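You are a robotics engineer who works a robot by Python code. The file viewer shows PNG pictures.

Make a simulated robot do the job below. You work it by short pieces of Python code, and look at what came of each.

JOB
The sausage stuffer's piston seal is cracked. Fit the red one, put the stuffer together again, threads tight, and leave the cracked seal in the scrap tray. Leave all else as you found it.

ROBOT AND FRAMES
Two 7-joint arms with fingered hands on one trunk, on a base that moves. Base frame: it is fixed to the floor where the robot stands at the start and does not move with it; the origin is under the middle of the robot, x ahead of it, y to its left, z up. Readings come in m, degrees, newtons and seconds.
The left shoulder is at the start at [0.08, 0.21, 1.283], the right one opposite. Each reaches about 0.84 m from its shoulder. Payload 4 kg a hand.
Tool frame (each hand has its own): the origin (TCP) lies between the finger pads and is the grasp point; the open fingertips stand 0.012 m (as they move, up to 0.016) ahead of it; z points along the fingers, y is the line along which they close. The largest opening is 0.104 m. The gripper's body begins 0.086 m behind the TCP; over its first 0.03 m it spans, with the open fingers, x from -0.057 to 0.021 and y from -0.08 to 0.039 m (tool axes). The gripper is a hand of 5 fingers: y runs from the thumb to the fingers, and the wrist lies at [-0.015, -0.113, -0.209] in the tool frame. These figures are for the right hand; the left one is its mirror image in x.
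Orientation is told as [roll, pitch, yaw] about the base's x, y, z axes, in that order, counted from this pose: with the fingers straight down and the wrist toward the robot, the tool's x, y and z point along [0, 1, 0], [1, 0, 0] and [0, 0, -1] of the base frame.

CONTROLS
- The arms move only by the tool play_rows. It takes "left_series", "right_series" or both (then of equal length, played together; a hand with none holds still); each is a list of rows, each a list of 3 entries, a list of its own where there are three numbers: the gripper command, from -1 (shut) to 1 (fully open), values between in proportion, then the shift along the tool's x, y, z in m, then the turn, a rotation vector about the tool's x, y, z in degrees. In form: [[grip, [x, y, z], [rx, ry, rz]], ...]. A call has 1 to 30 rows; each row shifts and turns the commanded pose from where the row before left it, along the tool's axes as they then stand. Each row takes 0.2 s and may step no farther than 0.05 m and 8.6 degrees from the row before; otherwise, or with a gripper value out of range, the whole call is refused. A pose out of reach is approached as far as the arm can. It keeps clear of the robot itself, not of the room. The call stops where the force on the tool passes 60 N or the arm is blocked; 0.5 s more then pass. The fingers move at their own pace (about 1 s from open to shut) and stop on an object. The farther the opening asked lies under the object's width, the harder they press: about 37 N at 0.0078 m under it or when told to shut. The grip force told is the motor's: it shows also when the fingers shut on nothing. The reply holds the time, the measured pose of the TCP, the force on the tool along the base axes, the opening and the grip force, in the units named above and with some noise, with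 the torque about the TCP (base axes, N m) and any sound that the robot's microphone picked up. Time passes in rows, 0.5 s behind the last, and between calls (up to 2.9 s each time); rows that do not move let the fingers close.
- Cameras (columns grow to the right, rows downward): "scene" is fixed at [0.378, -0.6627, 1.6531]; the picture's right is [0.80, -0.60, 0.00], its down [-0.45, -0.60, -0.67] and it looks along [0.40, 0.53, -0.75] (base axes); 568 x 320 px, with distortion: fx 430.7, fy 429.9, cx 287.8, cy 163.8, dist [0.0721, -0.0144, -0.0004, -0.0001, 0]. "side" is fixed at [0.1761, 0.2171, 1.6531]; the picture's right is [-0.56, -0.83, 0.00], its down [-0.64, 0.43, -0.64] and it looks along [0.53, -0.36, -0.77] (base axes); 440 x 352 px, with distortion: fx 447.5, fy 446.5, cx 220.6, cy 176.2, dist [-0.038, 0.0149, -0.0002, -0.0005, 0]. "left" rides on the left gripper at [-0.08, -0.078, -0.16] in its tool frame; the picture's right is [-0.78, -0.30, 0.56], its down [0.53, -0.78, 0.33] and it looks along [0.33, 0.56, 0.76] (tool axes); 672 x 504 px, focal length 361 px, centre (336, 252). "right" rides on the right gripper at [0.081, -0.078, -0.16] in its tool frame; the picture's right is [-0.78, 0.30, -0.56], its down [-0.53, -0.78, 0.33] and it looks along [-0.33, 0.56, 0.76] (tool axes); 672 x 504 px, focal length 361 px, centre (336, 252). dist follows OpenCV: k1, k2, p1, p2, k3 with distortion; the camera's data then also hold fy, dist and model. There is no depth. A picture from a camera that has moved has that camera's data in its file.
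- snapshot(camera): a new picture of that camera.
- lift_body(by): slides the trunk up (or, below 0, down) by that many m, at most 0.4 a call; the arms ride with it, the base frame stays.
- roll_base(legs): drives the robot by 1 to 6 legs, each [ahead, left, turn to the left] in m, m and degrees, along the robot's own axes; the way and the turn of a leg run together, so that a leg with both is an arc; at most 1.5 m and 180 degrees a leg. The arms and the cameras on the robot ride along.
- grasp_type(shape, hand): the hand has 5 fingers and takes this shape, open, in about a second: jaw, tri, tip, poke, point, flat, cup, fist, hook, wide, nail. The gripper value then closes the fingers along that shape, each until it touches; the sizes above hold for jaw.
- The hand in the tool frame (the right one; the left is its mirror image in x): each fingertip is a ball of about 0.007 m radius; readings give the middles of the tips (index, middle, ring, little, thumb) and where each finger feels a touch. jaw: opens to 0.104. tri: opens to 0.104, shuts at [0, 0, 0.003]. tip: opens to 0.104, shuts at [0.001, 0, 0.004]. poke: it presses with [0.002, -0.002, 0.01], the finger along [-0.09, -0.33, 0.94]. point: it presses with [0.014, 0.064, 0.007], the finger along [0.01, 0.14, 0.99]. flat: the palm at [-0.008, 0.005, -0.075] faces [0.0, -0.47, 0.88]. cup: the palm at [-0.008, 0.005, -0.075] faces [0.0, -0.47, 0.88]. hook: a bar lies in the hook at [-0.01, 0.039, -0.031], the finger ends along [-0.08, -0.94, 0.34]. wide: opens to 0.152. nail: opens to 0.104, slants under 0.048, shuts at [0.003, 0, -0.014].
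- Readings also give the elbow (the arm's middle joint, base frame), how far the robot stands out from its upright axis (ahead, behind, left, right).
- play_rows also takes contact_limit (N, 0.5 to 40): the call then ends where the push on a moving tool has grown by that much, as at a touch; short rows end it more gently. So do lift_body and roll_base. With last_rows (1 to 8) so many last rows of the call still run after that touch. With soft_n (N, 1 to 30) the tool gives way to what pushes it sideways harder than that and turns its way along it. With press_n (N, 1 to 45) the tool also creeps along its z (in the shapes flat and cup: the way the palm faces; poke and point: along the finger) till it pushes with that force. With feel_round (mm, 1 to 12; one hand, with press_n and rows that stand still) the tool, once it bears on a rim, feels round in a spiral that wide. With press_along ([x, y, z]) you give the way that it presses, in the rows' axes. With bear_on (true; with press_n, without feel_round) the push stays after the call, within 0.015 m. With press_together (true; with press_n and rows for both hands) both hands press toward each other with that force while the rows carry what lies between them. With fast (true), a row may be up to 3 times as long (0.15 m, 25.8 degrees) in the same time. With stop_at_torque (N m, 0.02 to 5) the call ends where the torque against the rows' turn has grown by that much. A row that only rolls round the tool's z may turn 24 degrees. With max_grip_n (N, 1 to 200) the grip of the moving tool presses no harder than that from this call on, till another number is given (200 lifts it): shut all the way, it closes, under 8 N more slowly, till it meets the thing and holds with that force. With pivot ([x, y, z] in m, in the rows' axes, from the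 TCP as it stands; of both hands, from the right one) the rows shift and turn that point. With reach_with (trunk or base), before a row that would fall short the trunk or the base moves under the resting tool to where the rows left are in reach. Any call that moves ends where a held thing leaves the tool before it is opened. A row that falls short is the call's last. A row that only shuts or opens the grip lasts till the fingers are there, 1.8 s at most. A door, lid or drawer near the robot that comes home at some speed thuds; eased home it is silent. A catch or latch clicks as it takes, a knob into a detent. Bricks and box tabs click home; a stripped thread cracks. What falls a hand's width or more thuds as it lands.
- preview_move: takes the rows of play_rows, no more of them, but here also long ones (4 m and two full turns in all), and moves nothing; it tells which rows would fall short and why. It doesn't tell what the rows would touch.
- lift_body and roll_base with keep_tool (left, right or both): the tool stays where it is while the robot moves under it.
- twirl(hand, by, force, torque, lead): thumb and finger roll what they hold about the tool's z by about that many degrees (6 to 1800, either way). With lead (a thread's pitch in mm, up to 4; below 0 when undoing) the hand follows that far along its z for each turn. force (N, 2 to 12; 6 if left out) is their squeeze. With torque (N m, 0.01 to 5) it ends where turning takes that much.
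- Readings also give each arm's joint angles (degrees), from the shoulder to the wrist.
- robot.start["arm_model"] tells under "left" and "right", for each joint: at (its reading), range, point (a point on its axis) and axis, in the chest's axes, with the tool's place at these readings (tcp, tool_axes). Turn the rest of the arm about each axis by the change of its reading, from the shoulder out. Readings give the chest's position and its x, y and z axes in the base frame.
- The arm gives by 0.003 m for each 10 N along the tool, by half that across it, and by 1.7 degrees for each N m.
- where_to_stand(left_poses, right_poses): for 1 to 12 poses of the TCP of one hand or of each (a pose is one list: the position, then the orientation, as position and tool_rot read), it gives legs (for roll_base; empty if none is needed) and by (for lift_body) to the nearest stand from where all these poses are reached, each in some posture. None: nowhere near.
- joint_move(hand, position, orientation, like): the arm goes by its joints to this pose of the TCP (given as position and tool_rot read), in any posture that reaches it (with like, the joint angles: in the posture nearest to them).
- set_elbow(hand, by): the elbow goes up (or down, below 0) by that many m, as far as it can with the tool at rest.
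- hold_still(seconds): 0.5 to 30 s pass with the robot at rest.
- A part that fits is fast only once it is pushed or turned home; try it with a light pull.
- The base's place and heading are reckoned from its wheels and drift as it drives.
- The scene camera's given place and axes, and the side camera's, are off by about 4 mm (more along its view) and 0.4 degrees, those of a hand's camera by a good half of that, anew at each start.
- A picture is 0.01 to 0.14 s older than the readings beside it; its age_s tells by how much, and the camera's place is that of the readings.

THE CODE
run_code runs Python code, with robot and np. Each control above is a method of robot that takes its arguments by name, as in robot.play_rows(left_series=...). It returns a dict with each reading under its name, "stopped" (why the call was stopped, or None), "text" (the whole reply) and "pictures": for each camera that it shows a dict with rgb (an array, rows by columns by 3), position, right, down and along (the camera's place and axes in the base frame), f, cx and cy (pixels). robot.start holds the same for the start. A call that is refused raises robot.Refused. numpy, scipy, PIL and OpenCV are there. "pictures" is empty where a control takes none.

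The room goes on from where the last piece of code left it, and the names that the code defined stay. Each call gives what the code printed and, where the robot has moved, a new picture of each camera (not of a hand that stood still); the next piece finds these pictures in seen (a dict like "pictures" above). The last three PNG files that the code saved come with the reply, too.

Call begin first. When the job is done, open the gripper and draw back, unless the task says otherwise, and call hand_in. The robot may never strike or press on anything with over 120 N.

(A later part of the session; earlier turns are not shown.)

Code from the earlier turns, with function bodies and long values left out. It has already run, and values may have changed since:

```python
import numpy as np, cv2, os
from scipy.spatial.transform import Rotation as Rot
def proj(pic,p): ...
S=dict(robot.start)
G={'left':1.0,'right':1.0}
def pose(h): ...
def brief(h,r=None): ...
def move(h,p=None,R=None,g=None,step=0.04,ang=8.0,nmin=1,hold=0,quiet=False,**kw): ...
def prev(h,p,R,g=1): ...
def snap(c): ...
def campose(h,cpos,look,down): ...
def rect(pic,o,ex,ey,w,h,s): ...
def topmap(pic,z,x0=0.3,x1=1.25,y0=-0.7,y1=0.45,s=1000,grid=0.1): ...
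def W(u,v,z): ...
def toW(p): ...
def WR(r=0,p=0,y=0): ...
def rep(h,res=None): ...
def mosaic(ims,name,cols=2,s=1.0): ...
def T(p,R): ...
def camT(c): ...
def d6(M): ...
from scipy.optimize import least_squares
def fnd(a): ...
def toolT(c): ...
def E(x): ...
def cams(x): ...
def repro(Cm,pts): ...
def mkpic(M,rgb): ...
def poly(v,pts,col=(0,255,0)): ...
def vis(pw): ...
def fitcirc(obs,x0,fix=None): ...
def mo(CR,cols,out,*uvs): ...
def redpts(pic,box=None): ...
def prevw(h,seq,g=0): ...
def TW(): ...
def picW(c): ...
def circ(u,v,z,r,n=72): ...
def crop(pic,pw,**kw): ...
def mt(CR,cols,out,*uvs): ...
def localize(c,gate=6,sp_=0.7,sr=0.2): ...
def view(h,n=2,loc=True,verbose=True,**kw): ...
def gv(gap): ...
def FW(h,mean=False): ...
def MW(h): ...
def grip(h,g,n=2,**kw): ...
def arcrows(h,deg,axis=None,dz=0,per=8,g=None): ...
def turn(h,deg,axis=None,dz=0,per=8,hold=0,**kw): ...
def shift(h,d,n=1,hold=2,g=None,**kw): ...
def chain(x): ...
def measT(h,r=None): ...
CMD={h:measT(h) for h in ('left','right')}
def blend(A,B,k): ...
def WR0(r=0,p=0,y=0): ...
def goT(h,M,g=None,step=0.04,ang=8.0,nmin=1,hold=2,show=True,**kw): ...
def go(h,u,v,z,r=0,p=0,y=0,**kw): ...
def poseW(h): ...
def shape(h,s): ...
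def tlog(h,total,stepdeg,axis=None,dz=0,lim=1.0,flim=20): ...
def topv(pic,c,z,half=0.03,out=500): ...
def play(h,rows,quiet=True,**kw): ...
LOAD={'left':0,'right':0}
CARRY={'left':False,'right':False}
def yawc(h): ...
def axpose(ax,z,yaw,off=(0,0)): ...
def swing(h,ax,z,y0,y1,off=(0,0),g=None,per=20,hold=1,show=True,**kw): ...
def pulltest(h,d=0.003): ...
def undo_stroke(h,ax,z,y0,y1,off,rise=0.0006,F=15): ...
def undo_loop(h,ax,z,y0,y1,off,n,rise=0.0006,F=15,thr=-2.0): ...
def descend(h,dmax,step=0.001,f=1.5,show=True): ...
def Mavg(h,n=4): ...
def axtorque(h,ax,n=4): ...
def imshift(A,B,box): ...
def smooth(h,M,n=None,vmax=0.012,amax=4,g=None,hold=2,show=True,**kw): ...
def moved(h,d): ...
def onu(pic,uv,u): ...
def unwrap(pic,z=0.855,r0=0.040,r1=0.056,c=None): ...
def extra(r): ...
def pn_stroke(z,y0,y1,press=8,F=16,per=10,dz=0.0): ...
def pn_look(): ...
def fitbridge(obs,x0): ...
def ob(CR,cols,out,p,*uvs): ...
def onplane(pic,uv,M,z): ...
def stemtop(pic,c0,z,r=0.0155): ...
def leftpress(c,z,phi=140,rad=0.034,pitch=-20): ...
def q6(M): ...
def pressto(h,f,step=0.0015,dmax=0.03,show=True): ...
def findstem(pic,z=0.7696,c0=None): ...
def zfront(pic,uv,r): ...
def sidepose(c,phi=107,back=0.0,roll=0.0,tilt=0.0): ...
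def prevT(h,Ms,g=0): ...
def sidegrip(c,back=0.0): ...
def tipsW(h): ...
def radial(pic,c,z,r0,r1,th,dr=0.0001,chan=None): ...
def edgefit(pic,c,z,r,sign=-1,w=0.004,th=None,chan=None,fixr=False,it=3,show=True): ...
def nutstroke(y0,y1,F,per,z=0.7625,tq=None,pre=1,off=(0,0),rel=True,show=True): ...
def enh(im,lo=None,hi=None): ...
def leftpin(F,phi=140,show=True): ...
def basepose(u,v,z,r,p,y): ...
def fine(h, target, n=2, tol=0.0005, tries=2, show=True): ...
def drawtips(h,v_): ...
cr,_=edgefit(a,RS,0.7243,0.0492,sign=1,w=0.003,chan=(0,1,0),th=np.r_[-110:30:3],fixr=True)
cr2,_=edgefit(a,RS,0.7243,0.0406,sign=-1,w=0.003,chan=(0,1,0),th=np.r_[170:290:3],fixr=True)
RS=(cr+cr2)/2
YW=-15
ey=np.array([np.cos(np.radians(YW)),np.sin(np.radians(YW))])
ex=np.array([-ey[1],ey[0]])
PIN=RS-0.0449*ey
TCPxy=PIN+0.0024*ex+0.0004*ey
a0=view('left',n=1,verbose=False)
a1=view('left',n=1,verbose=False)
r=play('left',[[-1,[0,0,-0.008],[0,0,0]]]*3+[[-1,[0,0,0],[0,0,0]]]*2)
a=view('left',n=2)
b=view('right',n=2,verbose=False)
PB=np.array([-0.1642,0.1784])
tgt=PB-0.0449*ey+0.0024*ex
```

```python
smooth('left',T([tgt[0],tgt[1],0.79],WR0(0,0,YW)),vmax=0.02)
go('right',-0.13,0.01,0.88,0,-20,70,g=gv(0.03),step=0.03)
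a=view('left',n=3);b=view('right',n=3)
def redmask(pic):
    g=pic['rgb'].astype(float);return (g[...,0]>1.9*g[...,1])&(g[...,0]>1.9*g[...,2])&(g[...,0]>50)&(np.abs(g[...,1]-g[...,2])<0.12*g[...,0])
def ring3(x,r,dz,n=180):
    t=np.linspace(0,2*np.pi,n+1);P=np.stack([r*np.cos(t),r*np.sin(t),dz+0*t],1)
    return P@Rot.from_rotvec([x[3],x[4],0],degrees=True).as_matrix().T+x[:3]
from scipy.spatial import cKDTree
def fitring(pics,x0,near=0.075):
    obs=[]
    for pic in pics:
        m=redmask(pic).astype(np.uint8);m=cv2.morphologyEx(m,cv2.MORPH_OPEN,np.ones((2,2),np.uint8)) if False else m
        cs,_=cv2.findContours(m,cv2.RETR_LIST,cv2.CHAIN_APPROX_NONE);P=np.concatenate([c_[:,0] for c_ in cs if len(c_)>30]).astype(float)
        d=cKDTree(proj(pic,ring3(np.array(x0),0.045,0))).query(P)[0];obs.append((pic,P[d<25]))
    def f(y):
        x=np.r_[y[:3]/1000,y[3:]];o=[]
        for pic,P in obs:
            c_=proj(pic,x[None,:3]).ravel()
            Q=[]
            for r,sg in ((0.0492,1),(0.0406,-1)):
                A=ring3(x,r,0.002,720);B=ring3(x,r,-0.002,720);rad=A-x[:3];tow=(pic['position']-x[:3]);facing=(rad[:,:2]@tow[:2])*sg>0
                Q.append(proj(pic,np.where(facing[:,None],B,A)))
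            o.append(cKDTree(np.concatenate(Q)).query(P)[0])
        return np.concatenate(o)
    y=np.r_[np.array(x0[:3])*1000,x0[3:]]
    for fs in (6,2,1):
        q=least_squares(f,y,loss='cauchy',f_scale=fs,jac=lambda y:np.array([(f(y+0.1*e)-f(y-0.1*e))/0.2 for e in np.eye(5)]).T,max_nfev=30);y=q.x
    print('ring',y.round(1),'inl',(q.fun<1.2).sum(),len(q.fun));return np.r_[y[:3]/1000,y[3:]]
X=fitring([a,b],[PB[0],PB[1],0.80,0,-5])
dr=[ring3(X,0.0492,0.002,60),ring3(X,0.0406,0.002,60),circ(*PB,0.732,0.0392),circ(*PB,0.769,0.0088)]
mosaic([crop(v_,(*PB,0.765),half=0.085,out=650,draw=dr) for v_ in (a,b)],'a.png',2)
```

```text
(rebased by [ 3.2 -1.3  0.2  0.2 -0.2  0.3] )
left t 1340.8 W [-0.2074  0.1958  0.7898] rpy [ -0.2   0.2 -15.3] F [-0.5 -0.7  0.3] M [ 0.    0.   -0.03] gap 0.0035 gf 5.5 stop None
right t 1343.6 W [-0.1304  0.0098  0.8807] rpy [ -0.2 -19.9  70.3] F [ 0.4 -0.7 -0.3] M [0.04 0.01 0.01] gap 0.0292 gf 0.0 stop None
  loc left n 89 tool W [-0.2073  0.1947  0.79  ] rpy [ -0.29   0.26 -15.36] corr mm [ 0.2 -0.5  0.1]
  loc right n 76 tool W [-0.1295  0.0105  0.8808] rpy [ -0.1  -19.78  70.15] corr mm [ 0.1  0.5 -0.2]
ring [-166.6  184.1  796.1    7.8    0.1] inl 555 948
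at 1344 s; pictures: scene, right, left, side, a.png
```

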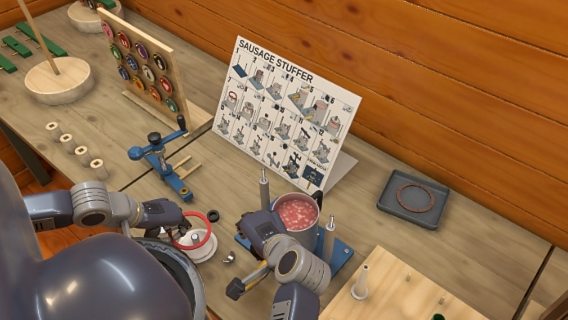

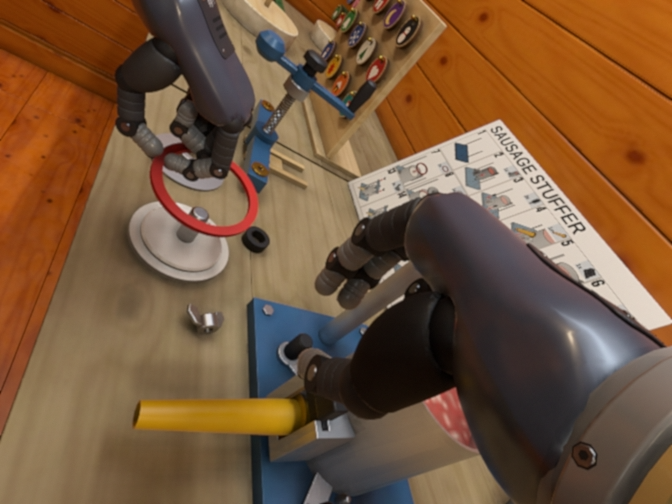

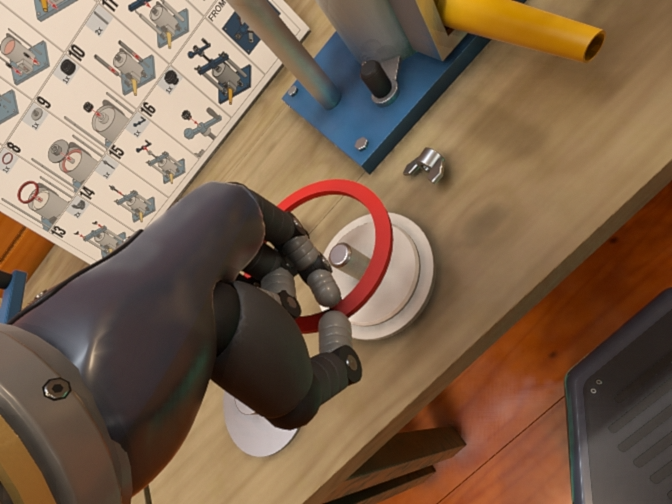

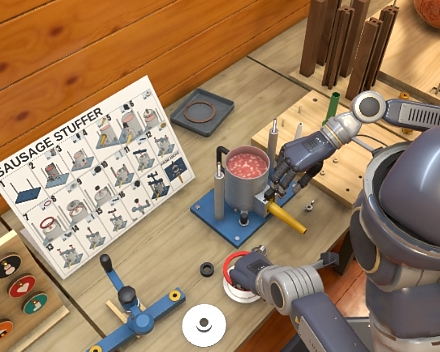

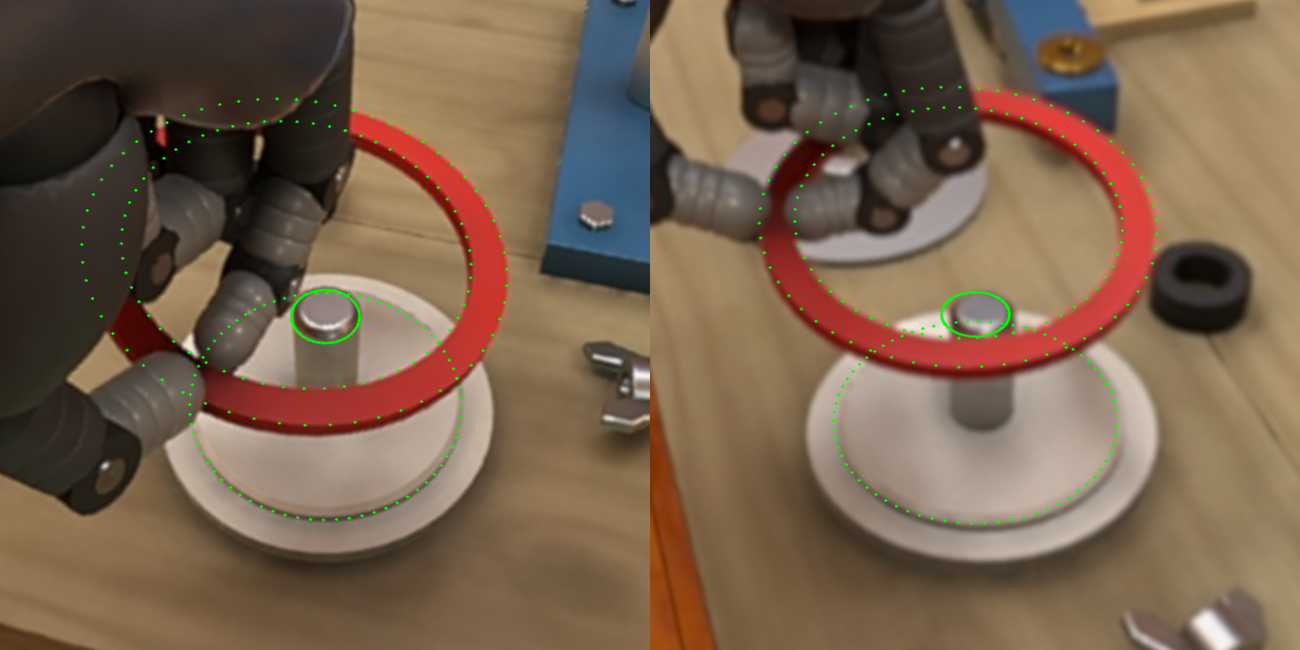

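```python
cb,_=edgefit(a,PB,0.728,0.0485,sign=-1,w=0.003,chan=(0,0,1),th=np.r_[-120:-40:3],fixr=True)
cs,_=edgefit(a,PB,0.769,0.0088,sign=1,w=0.002,chan=(0,0,1),th=np.r_[-120:-20:5],fixr=True)
PB=np.array([-0.1636,0.1780])
def ringmove(X,c,a,tilt=(0,0)):
    D=T(np.array(c),Rot.from_rotvec([tilt[0],tilt[1],0],degrees=True).as_matrix())@np.linalg.inv(T(X[:3],Rot.from_rotvec([X[3],X[4],0],degrees=True).as_matrix()))
    return D@a['tool']@np.linalg.inv(a['tool'])@CMD['left']
smooth('left',ringmove(X,[PB[0],PB[1],0.773],a),vmax=0.006,amax=2)
a=view('left',n=3);b=view('right',n=3,verbose=False)
X=fitring([a,b],[PB[0],PB[1],0.773,0,0])
dr=[ring3(X,0.0492,0.002,60),circ(*PB,0.732,0.0392),circ(*PB,0.769,0.0088)]
mosaic([crop(v_,(*PB,0.76),half=0.07,out=650,draw=dr) for v_ in (a,b)],'a.png',2)
```

```text
edgefit c [-0.1622  0.1784] r 0.0485 inliers 21 / 27 rms 0.06
  edgefit c [-0.1631  0.1783] r 0.0088 inliers 17 / 20 rms 0.21
left t 1345.5 W [-0.2033  0.1876  0.7659] rpy [ -7.6  -1.6 -15.3] F [-0.4 -0.5  0.3] M [ 0.02 -0.02 -0.04] gap 0.0035 gf 4.8 stop None
  loc left n 75 tool W [-0.2034  0.1871  0.7658] rpy [ -7.78  -1.62 -15.23] corr mm [ 0.   0.1 -0.2]
ring [-162.5  177.5  772.6   -0.7   -0. ] inl 603 921
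at 1346 s; pictures: scene, left, side, a.png
```

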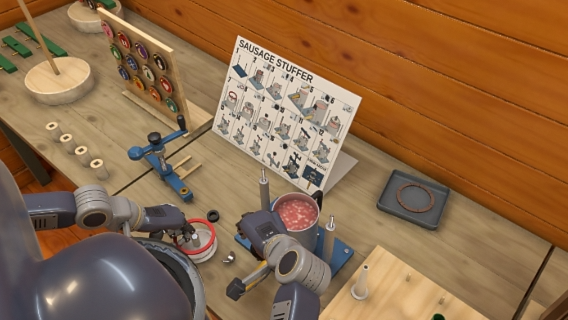

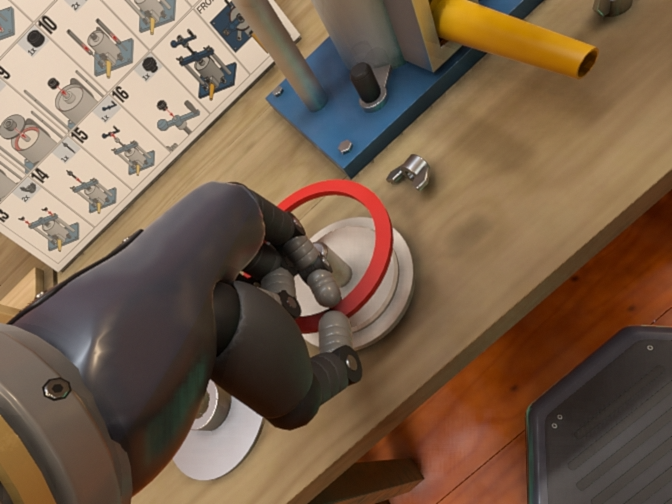

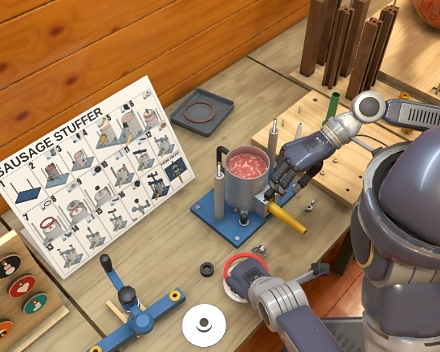

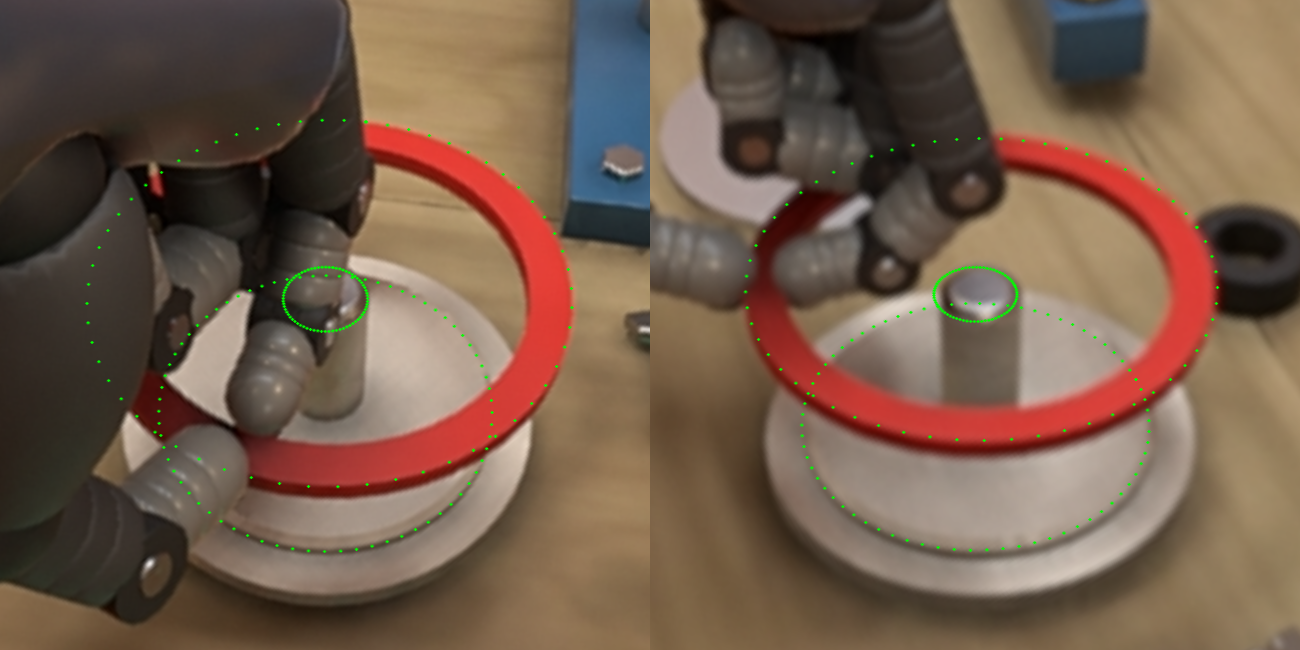

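```python
PB=np.array([-0.1626,0.1779])
shift('left',[0,0.0003,-0.010],n=4,hold=2)
a0=view('left',n=2,verbose=False);b0=view('right',n=2,verbose=False)
X=fitring([a0,b0],[PB[0],PB[1],0.763,0,0])
r=play('left',[[gv(0.016),[0,0,0],[0,0,0]]]*3);rep('left',r);CARRY['left']=False
a=view('left',n=2,verbose=False);b=view('right',n=2,verbose=False)
mosaic([crop(v_,(*PB,0.75),half=0.07,out=600) for v_ in (a0,b0,a,b)],'a.png',2)
```

```text
left t 1346.9 W [-0.2041  0.1873  0.7556] rpy [ -7.6  -1.6 -15.3] F [1.1 0.2 0.1] M [ 0.    0.02 -0.01] gap 0.0035 gf 4.8 stop None
ring [-163.   177.8  761.9   -0.2    0.3] inl 581 912
left t 1348.6 W [-0.2041  0.1872  0.7558] rpy [ -7.6  -1.6 -15.3] F [-0.7  0.2  0.7] M [ 0.03 -0.02  0.04] gap 0.0164 gf 0.1 stop None
at 1349 s; pictures: scene, left, side, a.png
```

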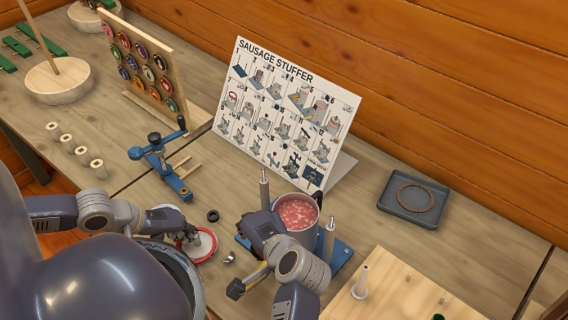

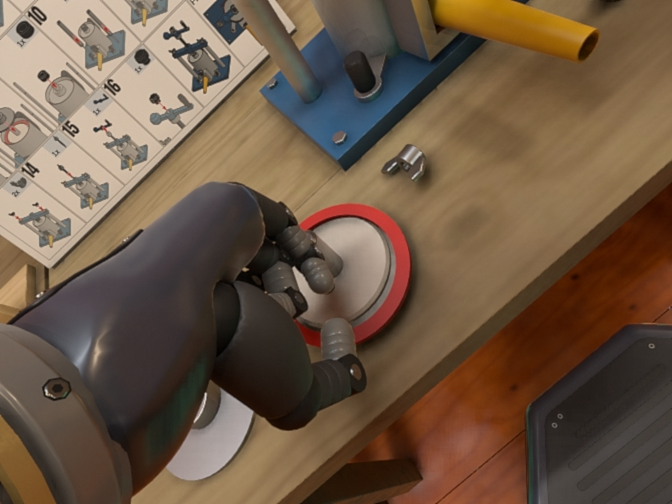

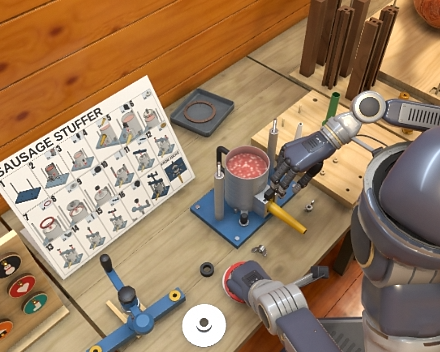

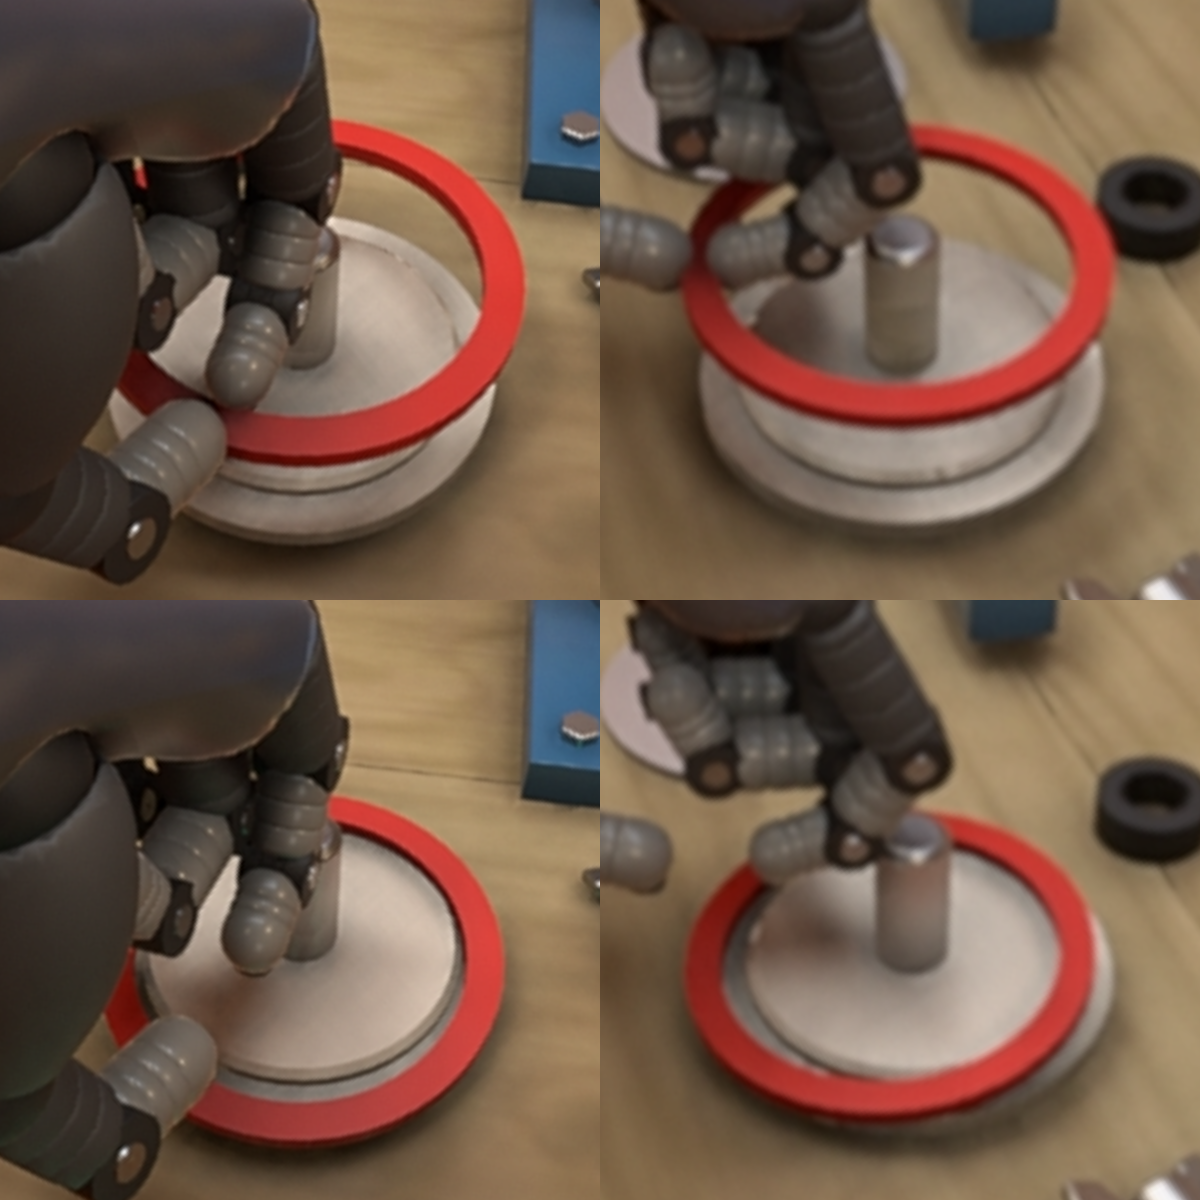

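```python
shift('left',[-0.004,0,0.03],n=4,hold=0)
go('left',PB[0]-0.01,PB[1],0.81,0,-1,-15,show=False)
shape('left','tri')
a=view('left',n=4);b=view('right',n=3,verbose=False)
X=fitring([a,b],[PB[0]-0.003,PB[1],0.732,0,-2])
cs,_=edgefit(a,PB+[0.002,0],0.769,0.0088,sign=1,w=0.002,chan=(0,0,1),th=np.r_[0:360:5],fixr=True)
cb,_=edgefit(a,PB+[0.002,0],0.732,0.0392,sign=-1,w=0.003,chan=(0,0,1),th=np.r_[90:270:3],fixr=True)
dr=[ring3(X,0.0492,0.002,60),circ(*cb,0.732,0.0392),circ(*cs,0.769,0.0088)]
mosaic([crop(v_,(*PB,0.74),half=0.065,out=650,draw=dr) for v_ in (a,b)],'a.png',2)
```

```text
left t 1350.0 W [-0.2089  0.1866  0.7854] rpy [ -7.6  -1.6 -15.2] F [0.5 0.1 0. ] M [ 0.    0.01 -0.01] gap 0.0166 gf 0.1 stop None
  loc left n 124 tool W [-0.1717  0.1773  0.8091] rpy [ -0.18  -1.12 -14.96] corr mm [ 0.3  0.  -0.1]
ring [-164.9  177.9  733.2    0.1   -4.3] inl 979 1175
  edgefit c [-0.1602  0.1779] r 0.0088 inliers 66 / 72 rms 0.15
  edgefit c [-0.1602  0.1781] r 0.0392 inliers 52 / 60 rms 0.19
at 1352 s; pictures: scene, left, side, a.png
```

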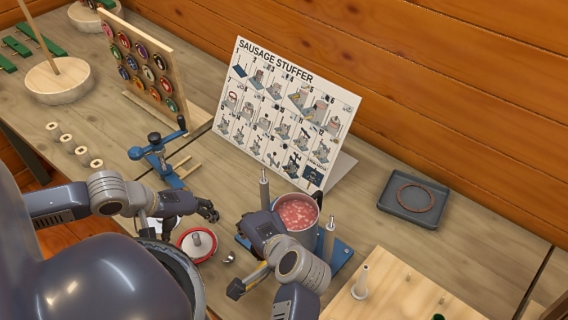

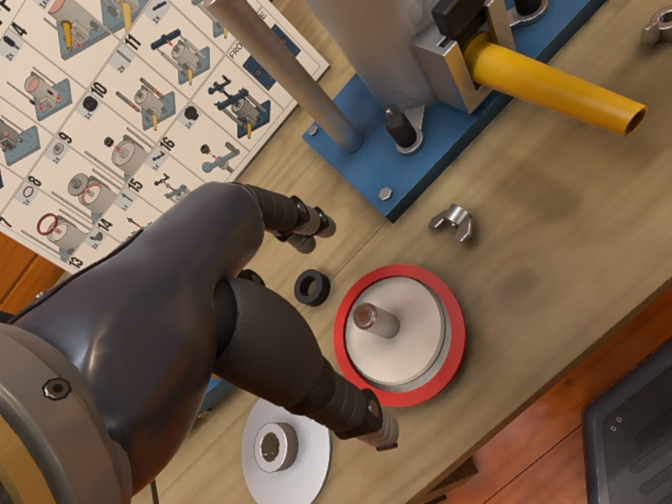

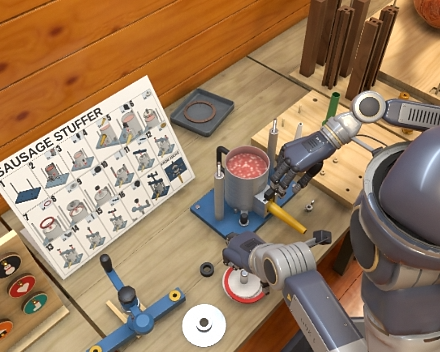

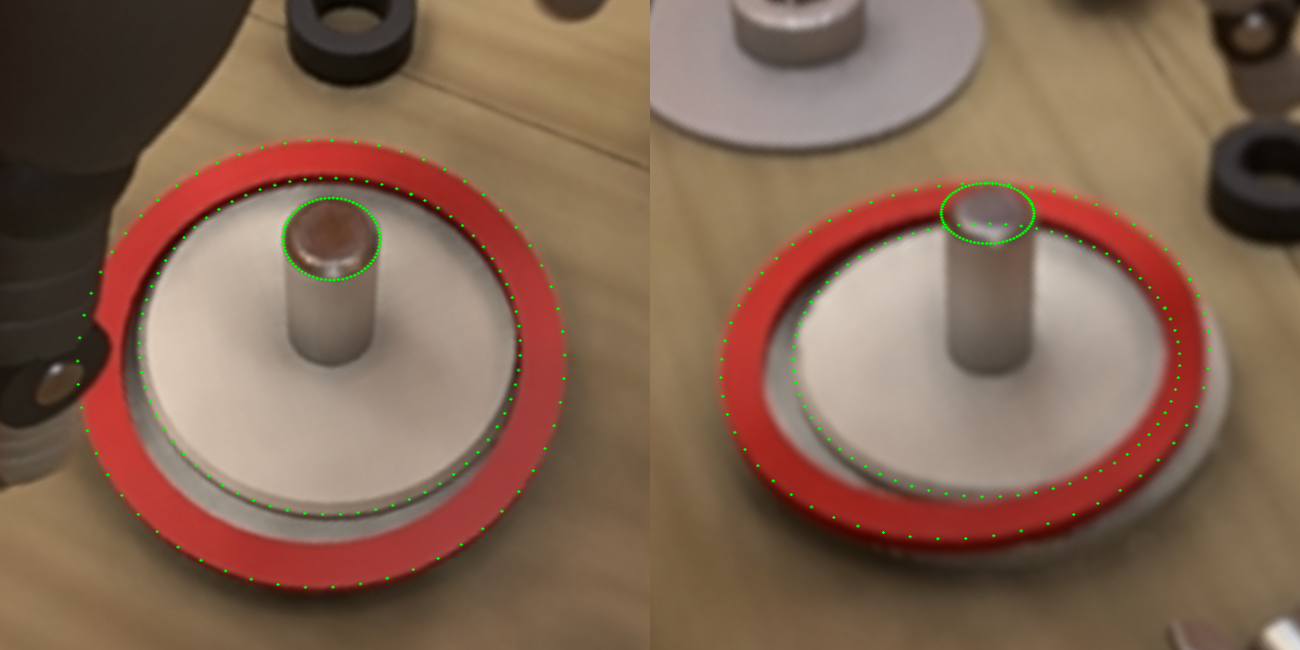

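```python
PB=np.array([-0.1602,0.178])
go('left',-0.163,0.178,0.748,0,-1,0,step=0.015,show=False)
a=fine('left',[-0.1628,0.178,0.746])
shift('left',[0,0,-0.0125],n=5,hold=2)
a0=view('left',n=2);b0=view('right',n=2,verbose=False)
shift('left',[0.0026,0,0],n=3,hold=1)
r=play('left',[[gv(0.08),[0,0,0],[0,0,0]]]*5,max_grip_n=2);rep('left',r)
a=view('left',n=2);b=view('right',n=2,verbose=False)
mosaic([crop(v_,(*PB,0.735),half=0.07,out=600) for v_ in (a0,b0,a,b)],'a.png',2)
```

```text
fine err mm [-0.9  1.4 -0.6] rpy [ 0.07 -0.97  0.09]
  fine err mm [ 0.3 -0.3 -1.1] rpy [ 0.01 -0.76  0.05]
  fine err mm [-0.2  0.3  0.1] rpy [-0.02 -0.91  0.09]
left t 1356.8 W [-0.1645  0.1782  0.7339] rpy [ 0.2 -1.   0.2] F [ 0.   0.1 -0.3] M [0.01 0.01 0.  ] gap 0.1021 gf 0.0 stop None
  loc left n 35 tool W [-0.1632  0.1781  0.7336] rpy [ 0.04 -0.88 -0.05] corr mm [ 0.4 -0.3 -0. ]
left t 1357.7 W [-0.1609  0.1783  0.7343] rpy [ 0.2 -1.   0.2] F [-0.5  0.2  0.8] M [ 0.02  0.02 -0.01] gap 0.1021 gf 0.0 stop None
left t 1359.1 W [-0.1613  0.1782  0.7347] rpy [ 0.2 -0.9  0.2] F [-0.6 -0.2  0.5] M [ 0.02  0.08 -0.05] gap 0.0958 gf 2.0 stop None
  loc left n 41 tool W [-0.161   0.1778  0.7344] rpy [ 0.05 -0.75  0.04] corr mm [ 0.  -0.3 -0.1]
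at 1359 s; pictures: scene, left, side, a.png
```

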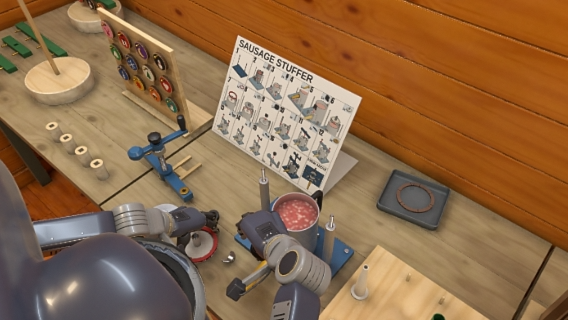

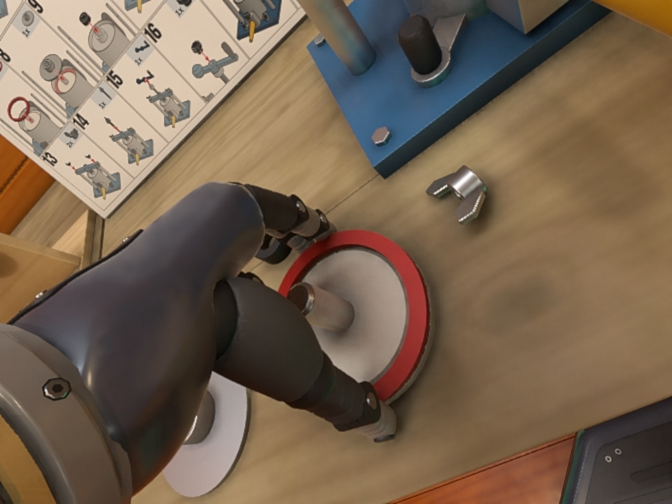

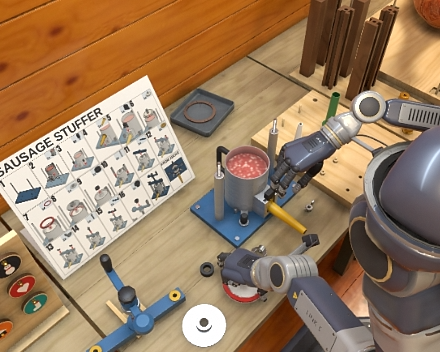

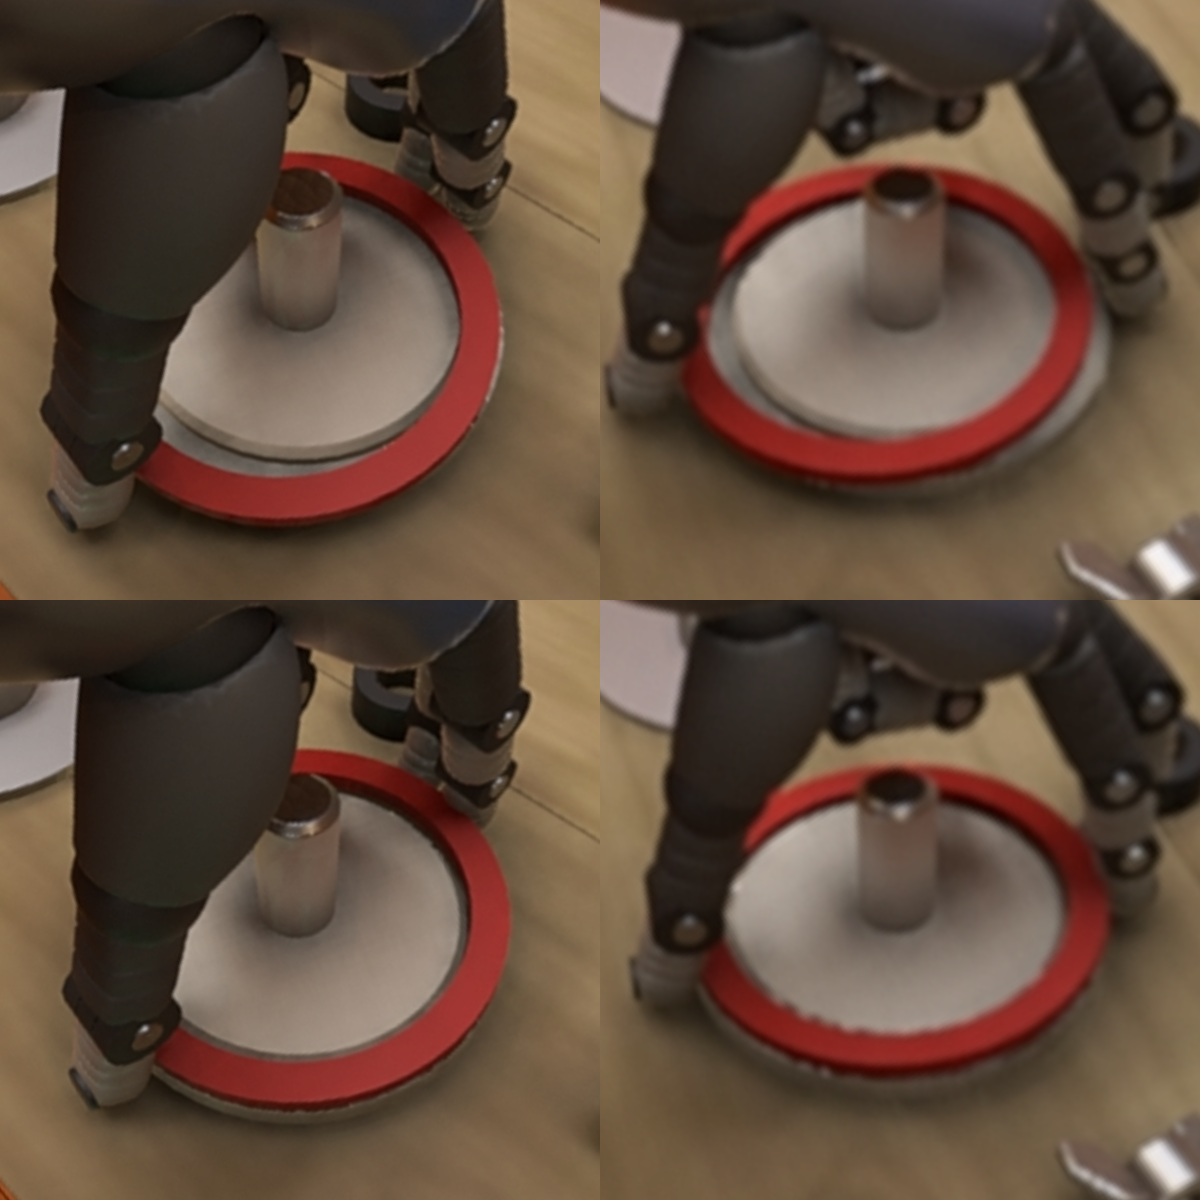

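```python
shift('left',[0,0,-0.002],n=2,hold=1)
r=play('left',[[1.0,[0,0,0],[0,0,0]]]*2);rep('left',r)
shift('left',[0,0,0.02],n=4,hold=0)
go('left',PB[0]-0.01,PB[1],0.80,0,-1,-15,show=False)
a=view('left',n=4);b=view('right',n=3,verbose=False)
X=fitring([a,b],[PB[0],PB[1],0.731,0,0])
cs,_=edgefit(a,PB,0.769,0.0088,sign=1,w=0.002,chan=(0,0,1),th=np.r_[0:360:5],fixr=True)
cb,_=edgefit(a,PB,0.732,0.0392,sign=-1,w=0.003,chan=(0,0,1),th=np.r_[0:360:3],fixr=True)
mosaic([crop(v_,(*PB,0.74),half=0.06,out=680) for v_ in (a,b)],'a.png',2)
```

```text
left t 1359.8 W [-0.1605  0.1788  0.7322] rpy [ 0.  -0.7  0.1] F [-0.1  0.2  2.7] M [0.01 0.12 0.  ] gap 0.0958 gf 1.6 stop None
left t 1365.2 W [-0.1612  0.1792  0.7322] rpy [-0.  -1.   0.2] F [0.7 0.5 0.6] M [-0.02 -0.02 -0.03] gap 0.0966 gf 0.0 stop None
left t 1366.4 W [-0.1612  0.1774  0.7515] rpy [-0.  -1.   0.1] F [-0.2  0.5  1. ] M [ 0.02 -0.02  0.01] gap 0.0966 gf 0.1 stop None
  loc left n 114 tool W [-0.1698  0.1783  0.8   ] rpy [ -0.14  -1.03 -15.06] corr mm [ 0.2 -0.2  0.1]
ring [-159.9  178.8  729.9   -0.4    0.1] inl 866 1144
  edgefit c [-0.1617  0.1777] r 0.0088 inliers 59 / 72 rms 0.12
  edgefit c [-0.1611  0.1786] r 0.0392 inliers 86 / 120 rms 0.27
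at 1368 s; pictures: scene, left, side, a.png
```

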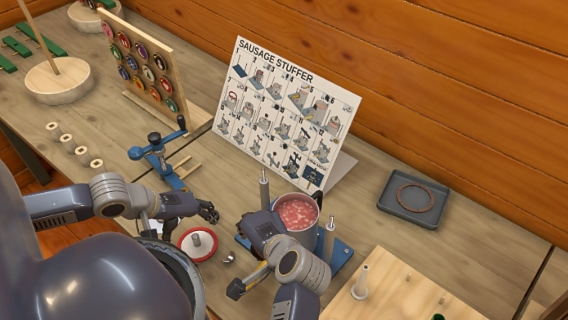

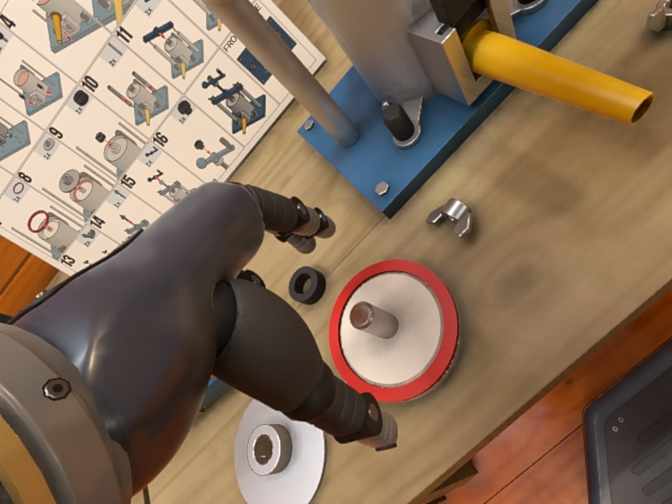

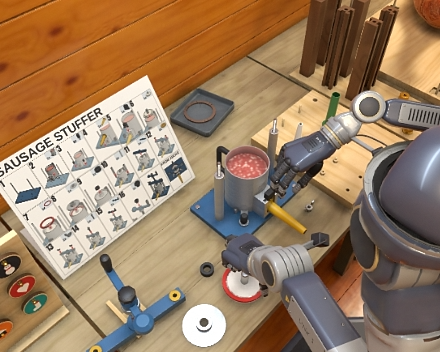

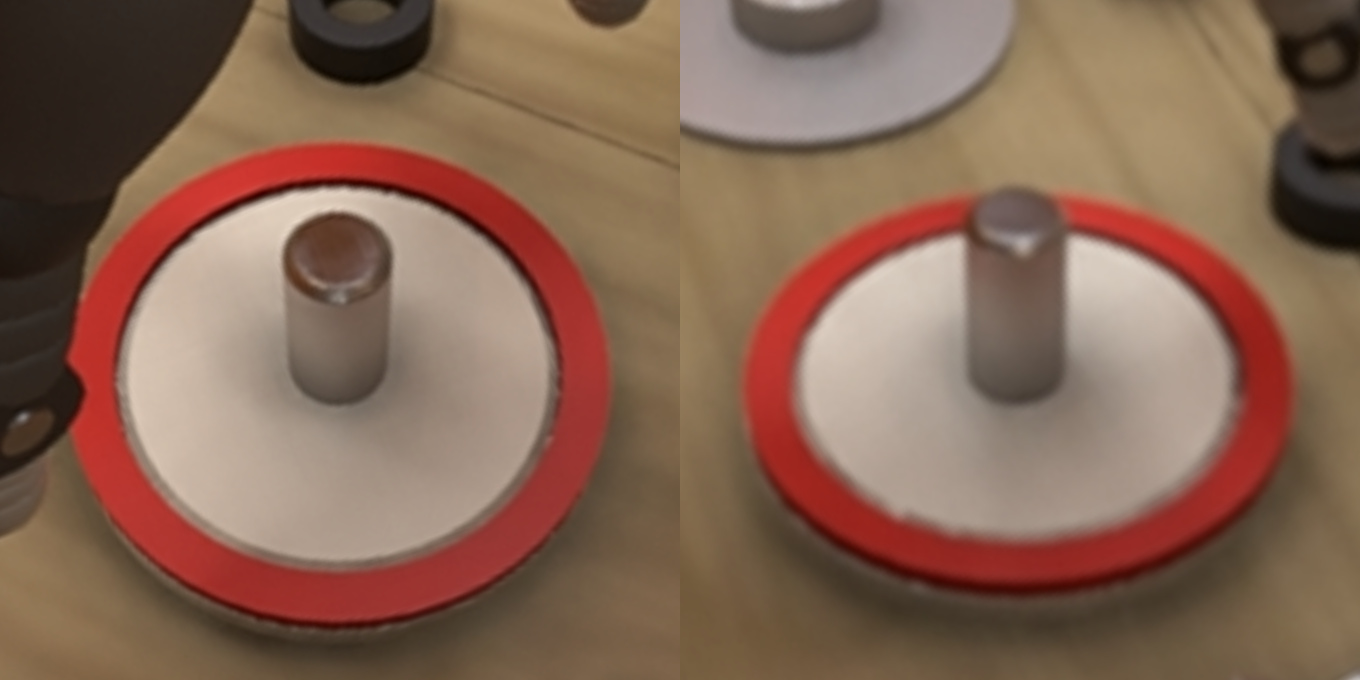

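```python
PB=np.array([-0.1610,0.1784])
cp,rp=edgefit(a,(-0.1653,0.3096),0.7245,0.0463,sign=-1,w=0.004,chan=(0,0,1),th=np.r_[100:200:3],fixr=True)
cp=np.array([-0.1653,0.3096])
prevw('left',[(cp[0],cp[1],0.80,0,-1,-10),(cp[0],cp[1],0.735,0,-1,-10)])
go('left',cp[0],cp[1],0.79,0,-1,-10,g=gv(0.05),step=0.025,show=False)
go('left',cp[0],cp[1],0.762,0,-1,-10,step=0.015)
a=view('left',n=3)
cp,rp=edgefit(a,cp,0.7245,0.0463,sign=-1,w=0.004,chan=(0,0,1),th=np.r_[-150:10:3],fixr=True)
mosaic([crop(a,(*cp,0.73),half=0.06,out=680,draw=[circ(*cp,0.7245,0.0463),circ(*cp,0.7385,0.0165)]),a],'a.png',2)
```

```text
edgefit c [-0.1647  0.3085] r 0.0463 inliers 15 / 34 rms 0.17
[1, 2] every row is in reach
left fingertips at the last pose, as now bent (base frame): [[0.554, 0.044, 0.732], [0.554, 0.062, 0.731], [0.487, 0.075, 0.789], [0.485, 0.087, 0.796], [0.437, 0.05, 0.731]]
left t 1372.6 W [-0.1634  0.3106  0.7609] rpy [ -0.2  -0.7 -10.2] F [-0.3  0.6  0.6] M [-0.   -0.02 -0.05] gap 0.0504 gf 0.1 stop None
  loc left n 38 tool W [-0.1638  0.3097  0.7609] rpy [ -0.29  -0.9  -10.25] corr mm [-0.2 -0.3 -0. ]
  edgefit c [-0.1653  0.3105] r 0.0463 inliers 50 / 54 rms 0.16
at 1373 s; pictures: scene, left, side, a.png
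```

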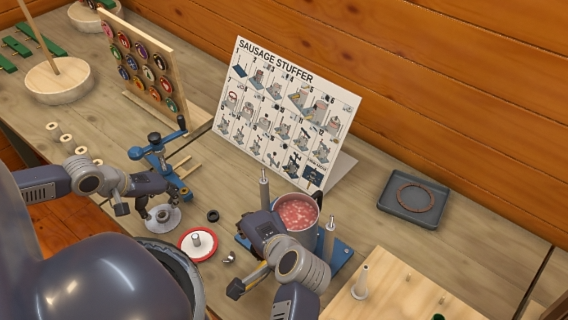

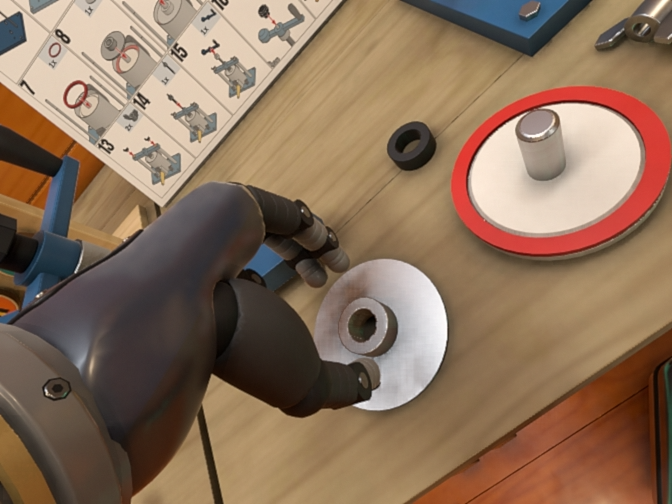

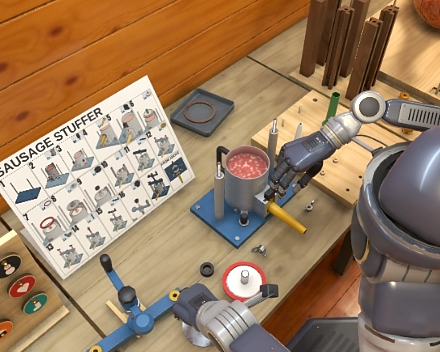

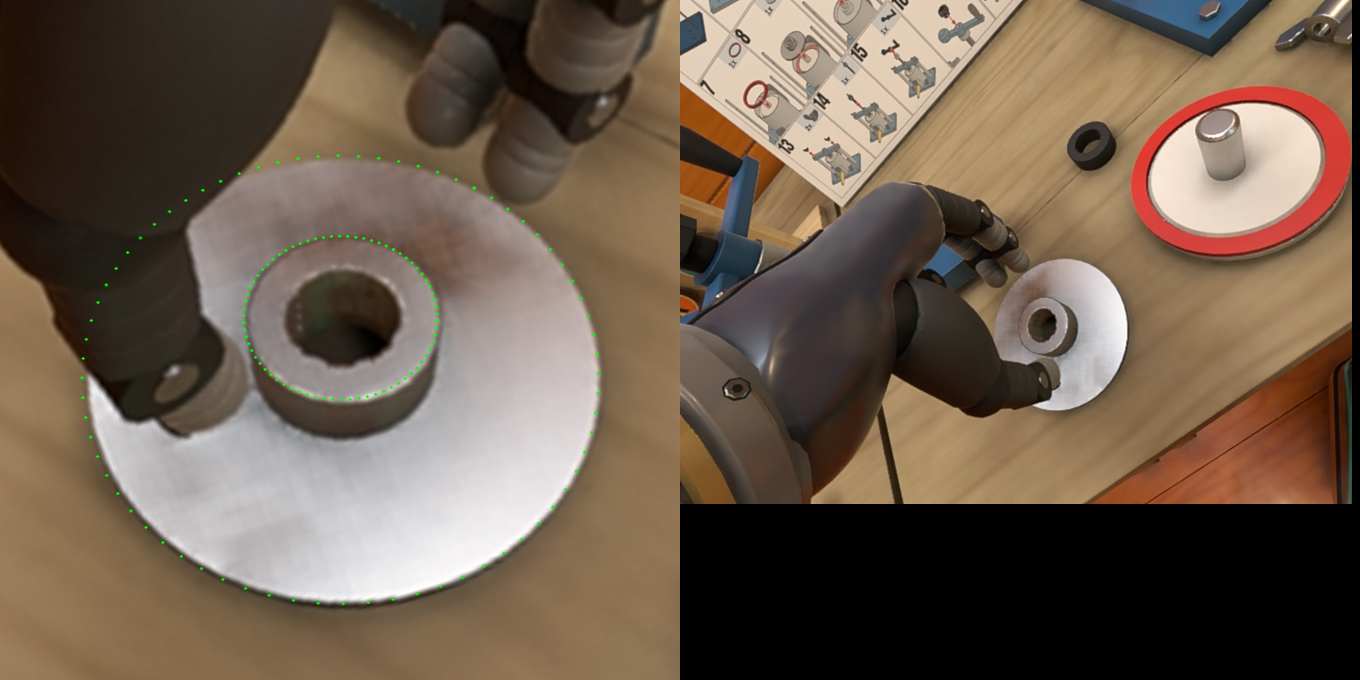

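```python
go('left',cp[0]-0.0005,cp[1]+0.0002,0.7376,0,-1,-10,step=0.008,show=False)
r=play('left',[[-1,[0,0,0],[0,0,0]]]*5,max_grip_n=10);rep('left',r);print(S['left_touch'])
a=view('left',n=3)
cp2,rp=edgefit(a,cp,0.7245,0.0461,sign=-1,w=0.003,chan=(0,0,1),th=np.r_[-160:-20:3],fixr=True)
PL_IN=np.linalg.inv(a['tool'])@T([cp2[0],cp2[1],0.7205],np.eye(3));print(PL_IN[:3,3])
LOAD['left']=0.75;CARRY['left']=True
smooth('left',moved('left',[0,0,0.065]),vmax=0.012,show=False)
Mt=T([PB[0],PB[1],0.778],np.eye(3))@np.linalg.inv(PL_IN)
smooth('left',T(Mt[:3,3]+[0,0,0.008],Mt[:3,:3]),vmax=0.02,show=False)
goT('left',Mt,step=0.005)
a=fine('left',Mt[:3,3]);b=view('right',n=3,verbose=False)
P=a['tool']@PL_IN;print(P[:3,3].round(4))
dr=[circ(P[0,3],P[1,3],P[2,3]+0.004,0.0461),circ(*PB,0.769,0.0088),circ(*PB,0.732,0.0392)]
mosaic([crop(v_,(*PB,0.765),half=0.065,out=680,draw=dr) for v_ in (a,b)],'a.png',2)
```

```text
left t 1376.1 W [-0.1657  0.3112  0.7378] rpy [  0.1  -1.1 -10.2] F [-0.7  0.2 -0.1] M [ 0.01  0.01 -0.01] gap 0.0255 gf 9.6 stop None
[[-0.0064, 0.0151, 0.0043], [0.0068, 0.0138, 0.0045], None, None, [0.0001, -0.0172, 0.0026]]
  loc left n 22 tool W [-0.1654  0.3109  0.7376] rpy [ -0.02  -1.2  -10.24] corr mm [ 0.1 -0.2  0.1]
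  edgefit c [-0.1668  0.3106] r 0.0461 inliers 46 / 47 rms 0.09
[-0.0005 -0.0017  0.017 ]
left t 1382.0 W [-0.1598  0.1788  0.7959] rpy [ -0.1  -1.3 -10.1] F [-0.  -0.2 -0.1] M [0.01 0.03 0.03] gap 0.0257 gf 9.5 stop None
  fine err mm [-1.1  0.5 -0.7] rpy [ -0.19  -1.43 -10.15]
  fine err mm [ 0.1 -0.4  0. ] rpy [ -0.2   -1.45 -10.16]
[-0.161   0.1787  0.778 ]
at 1383 s; pictures: scene, left, side, a.png
```

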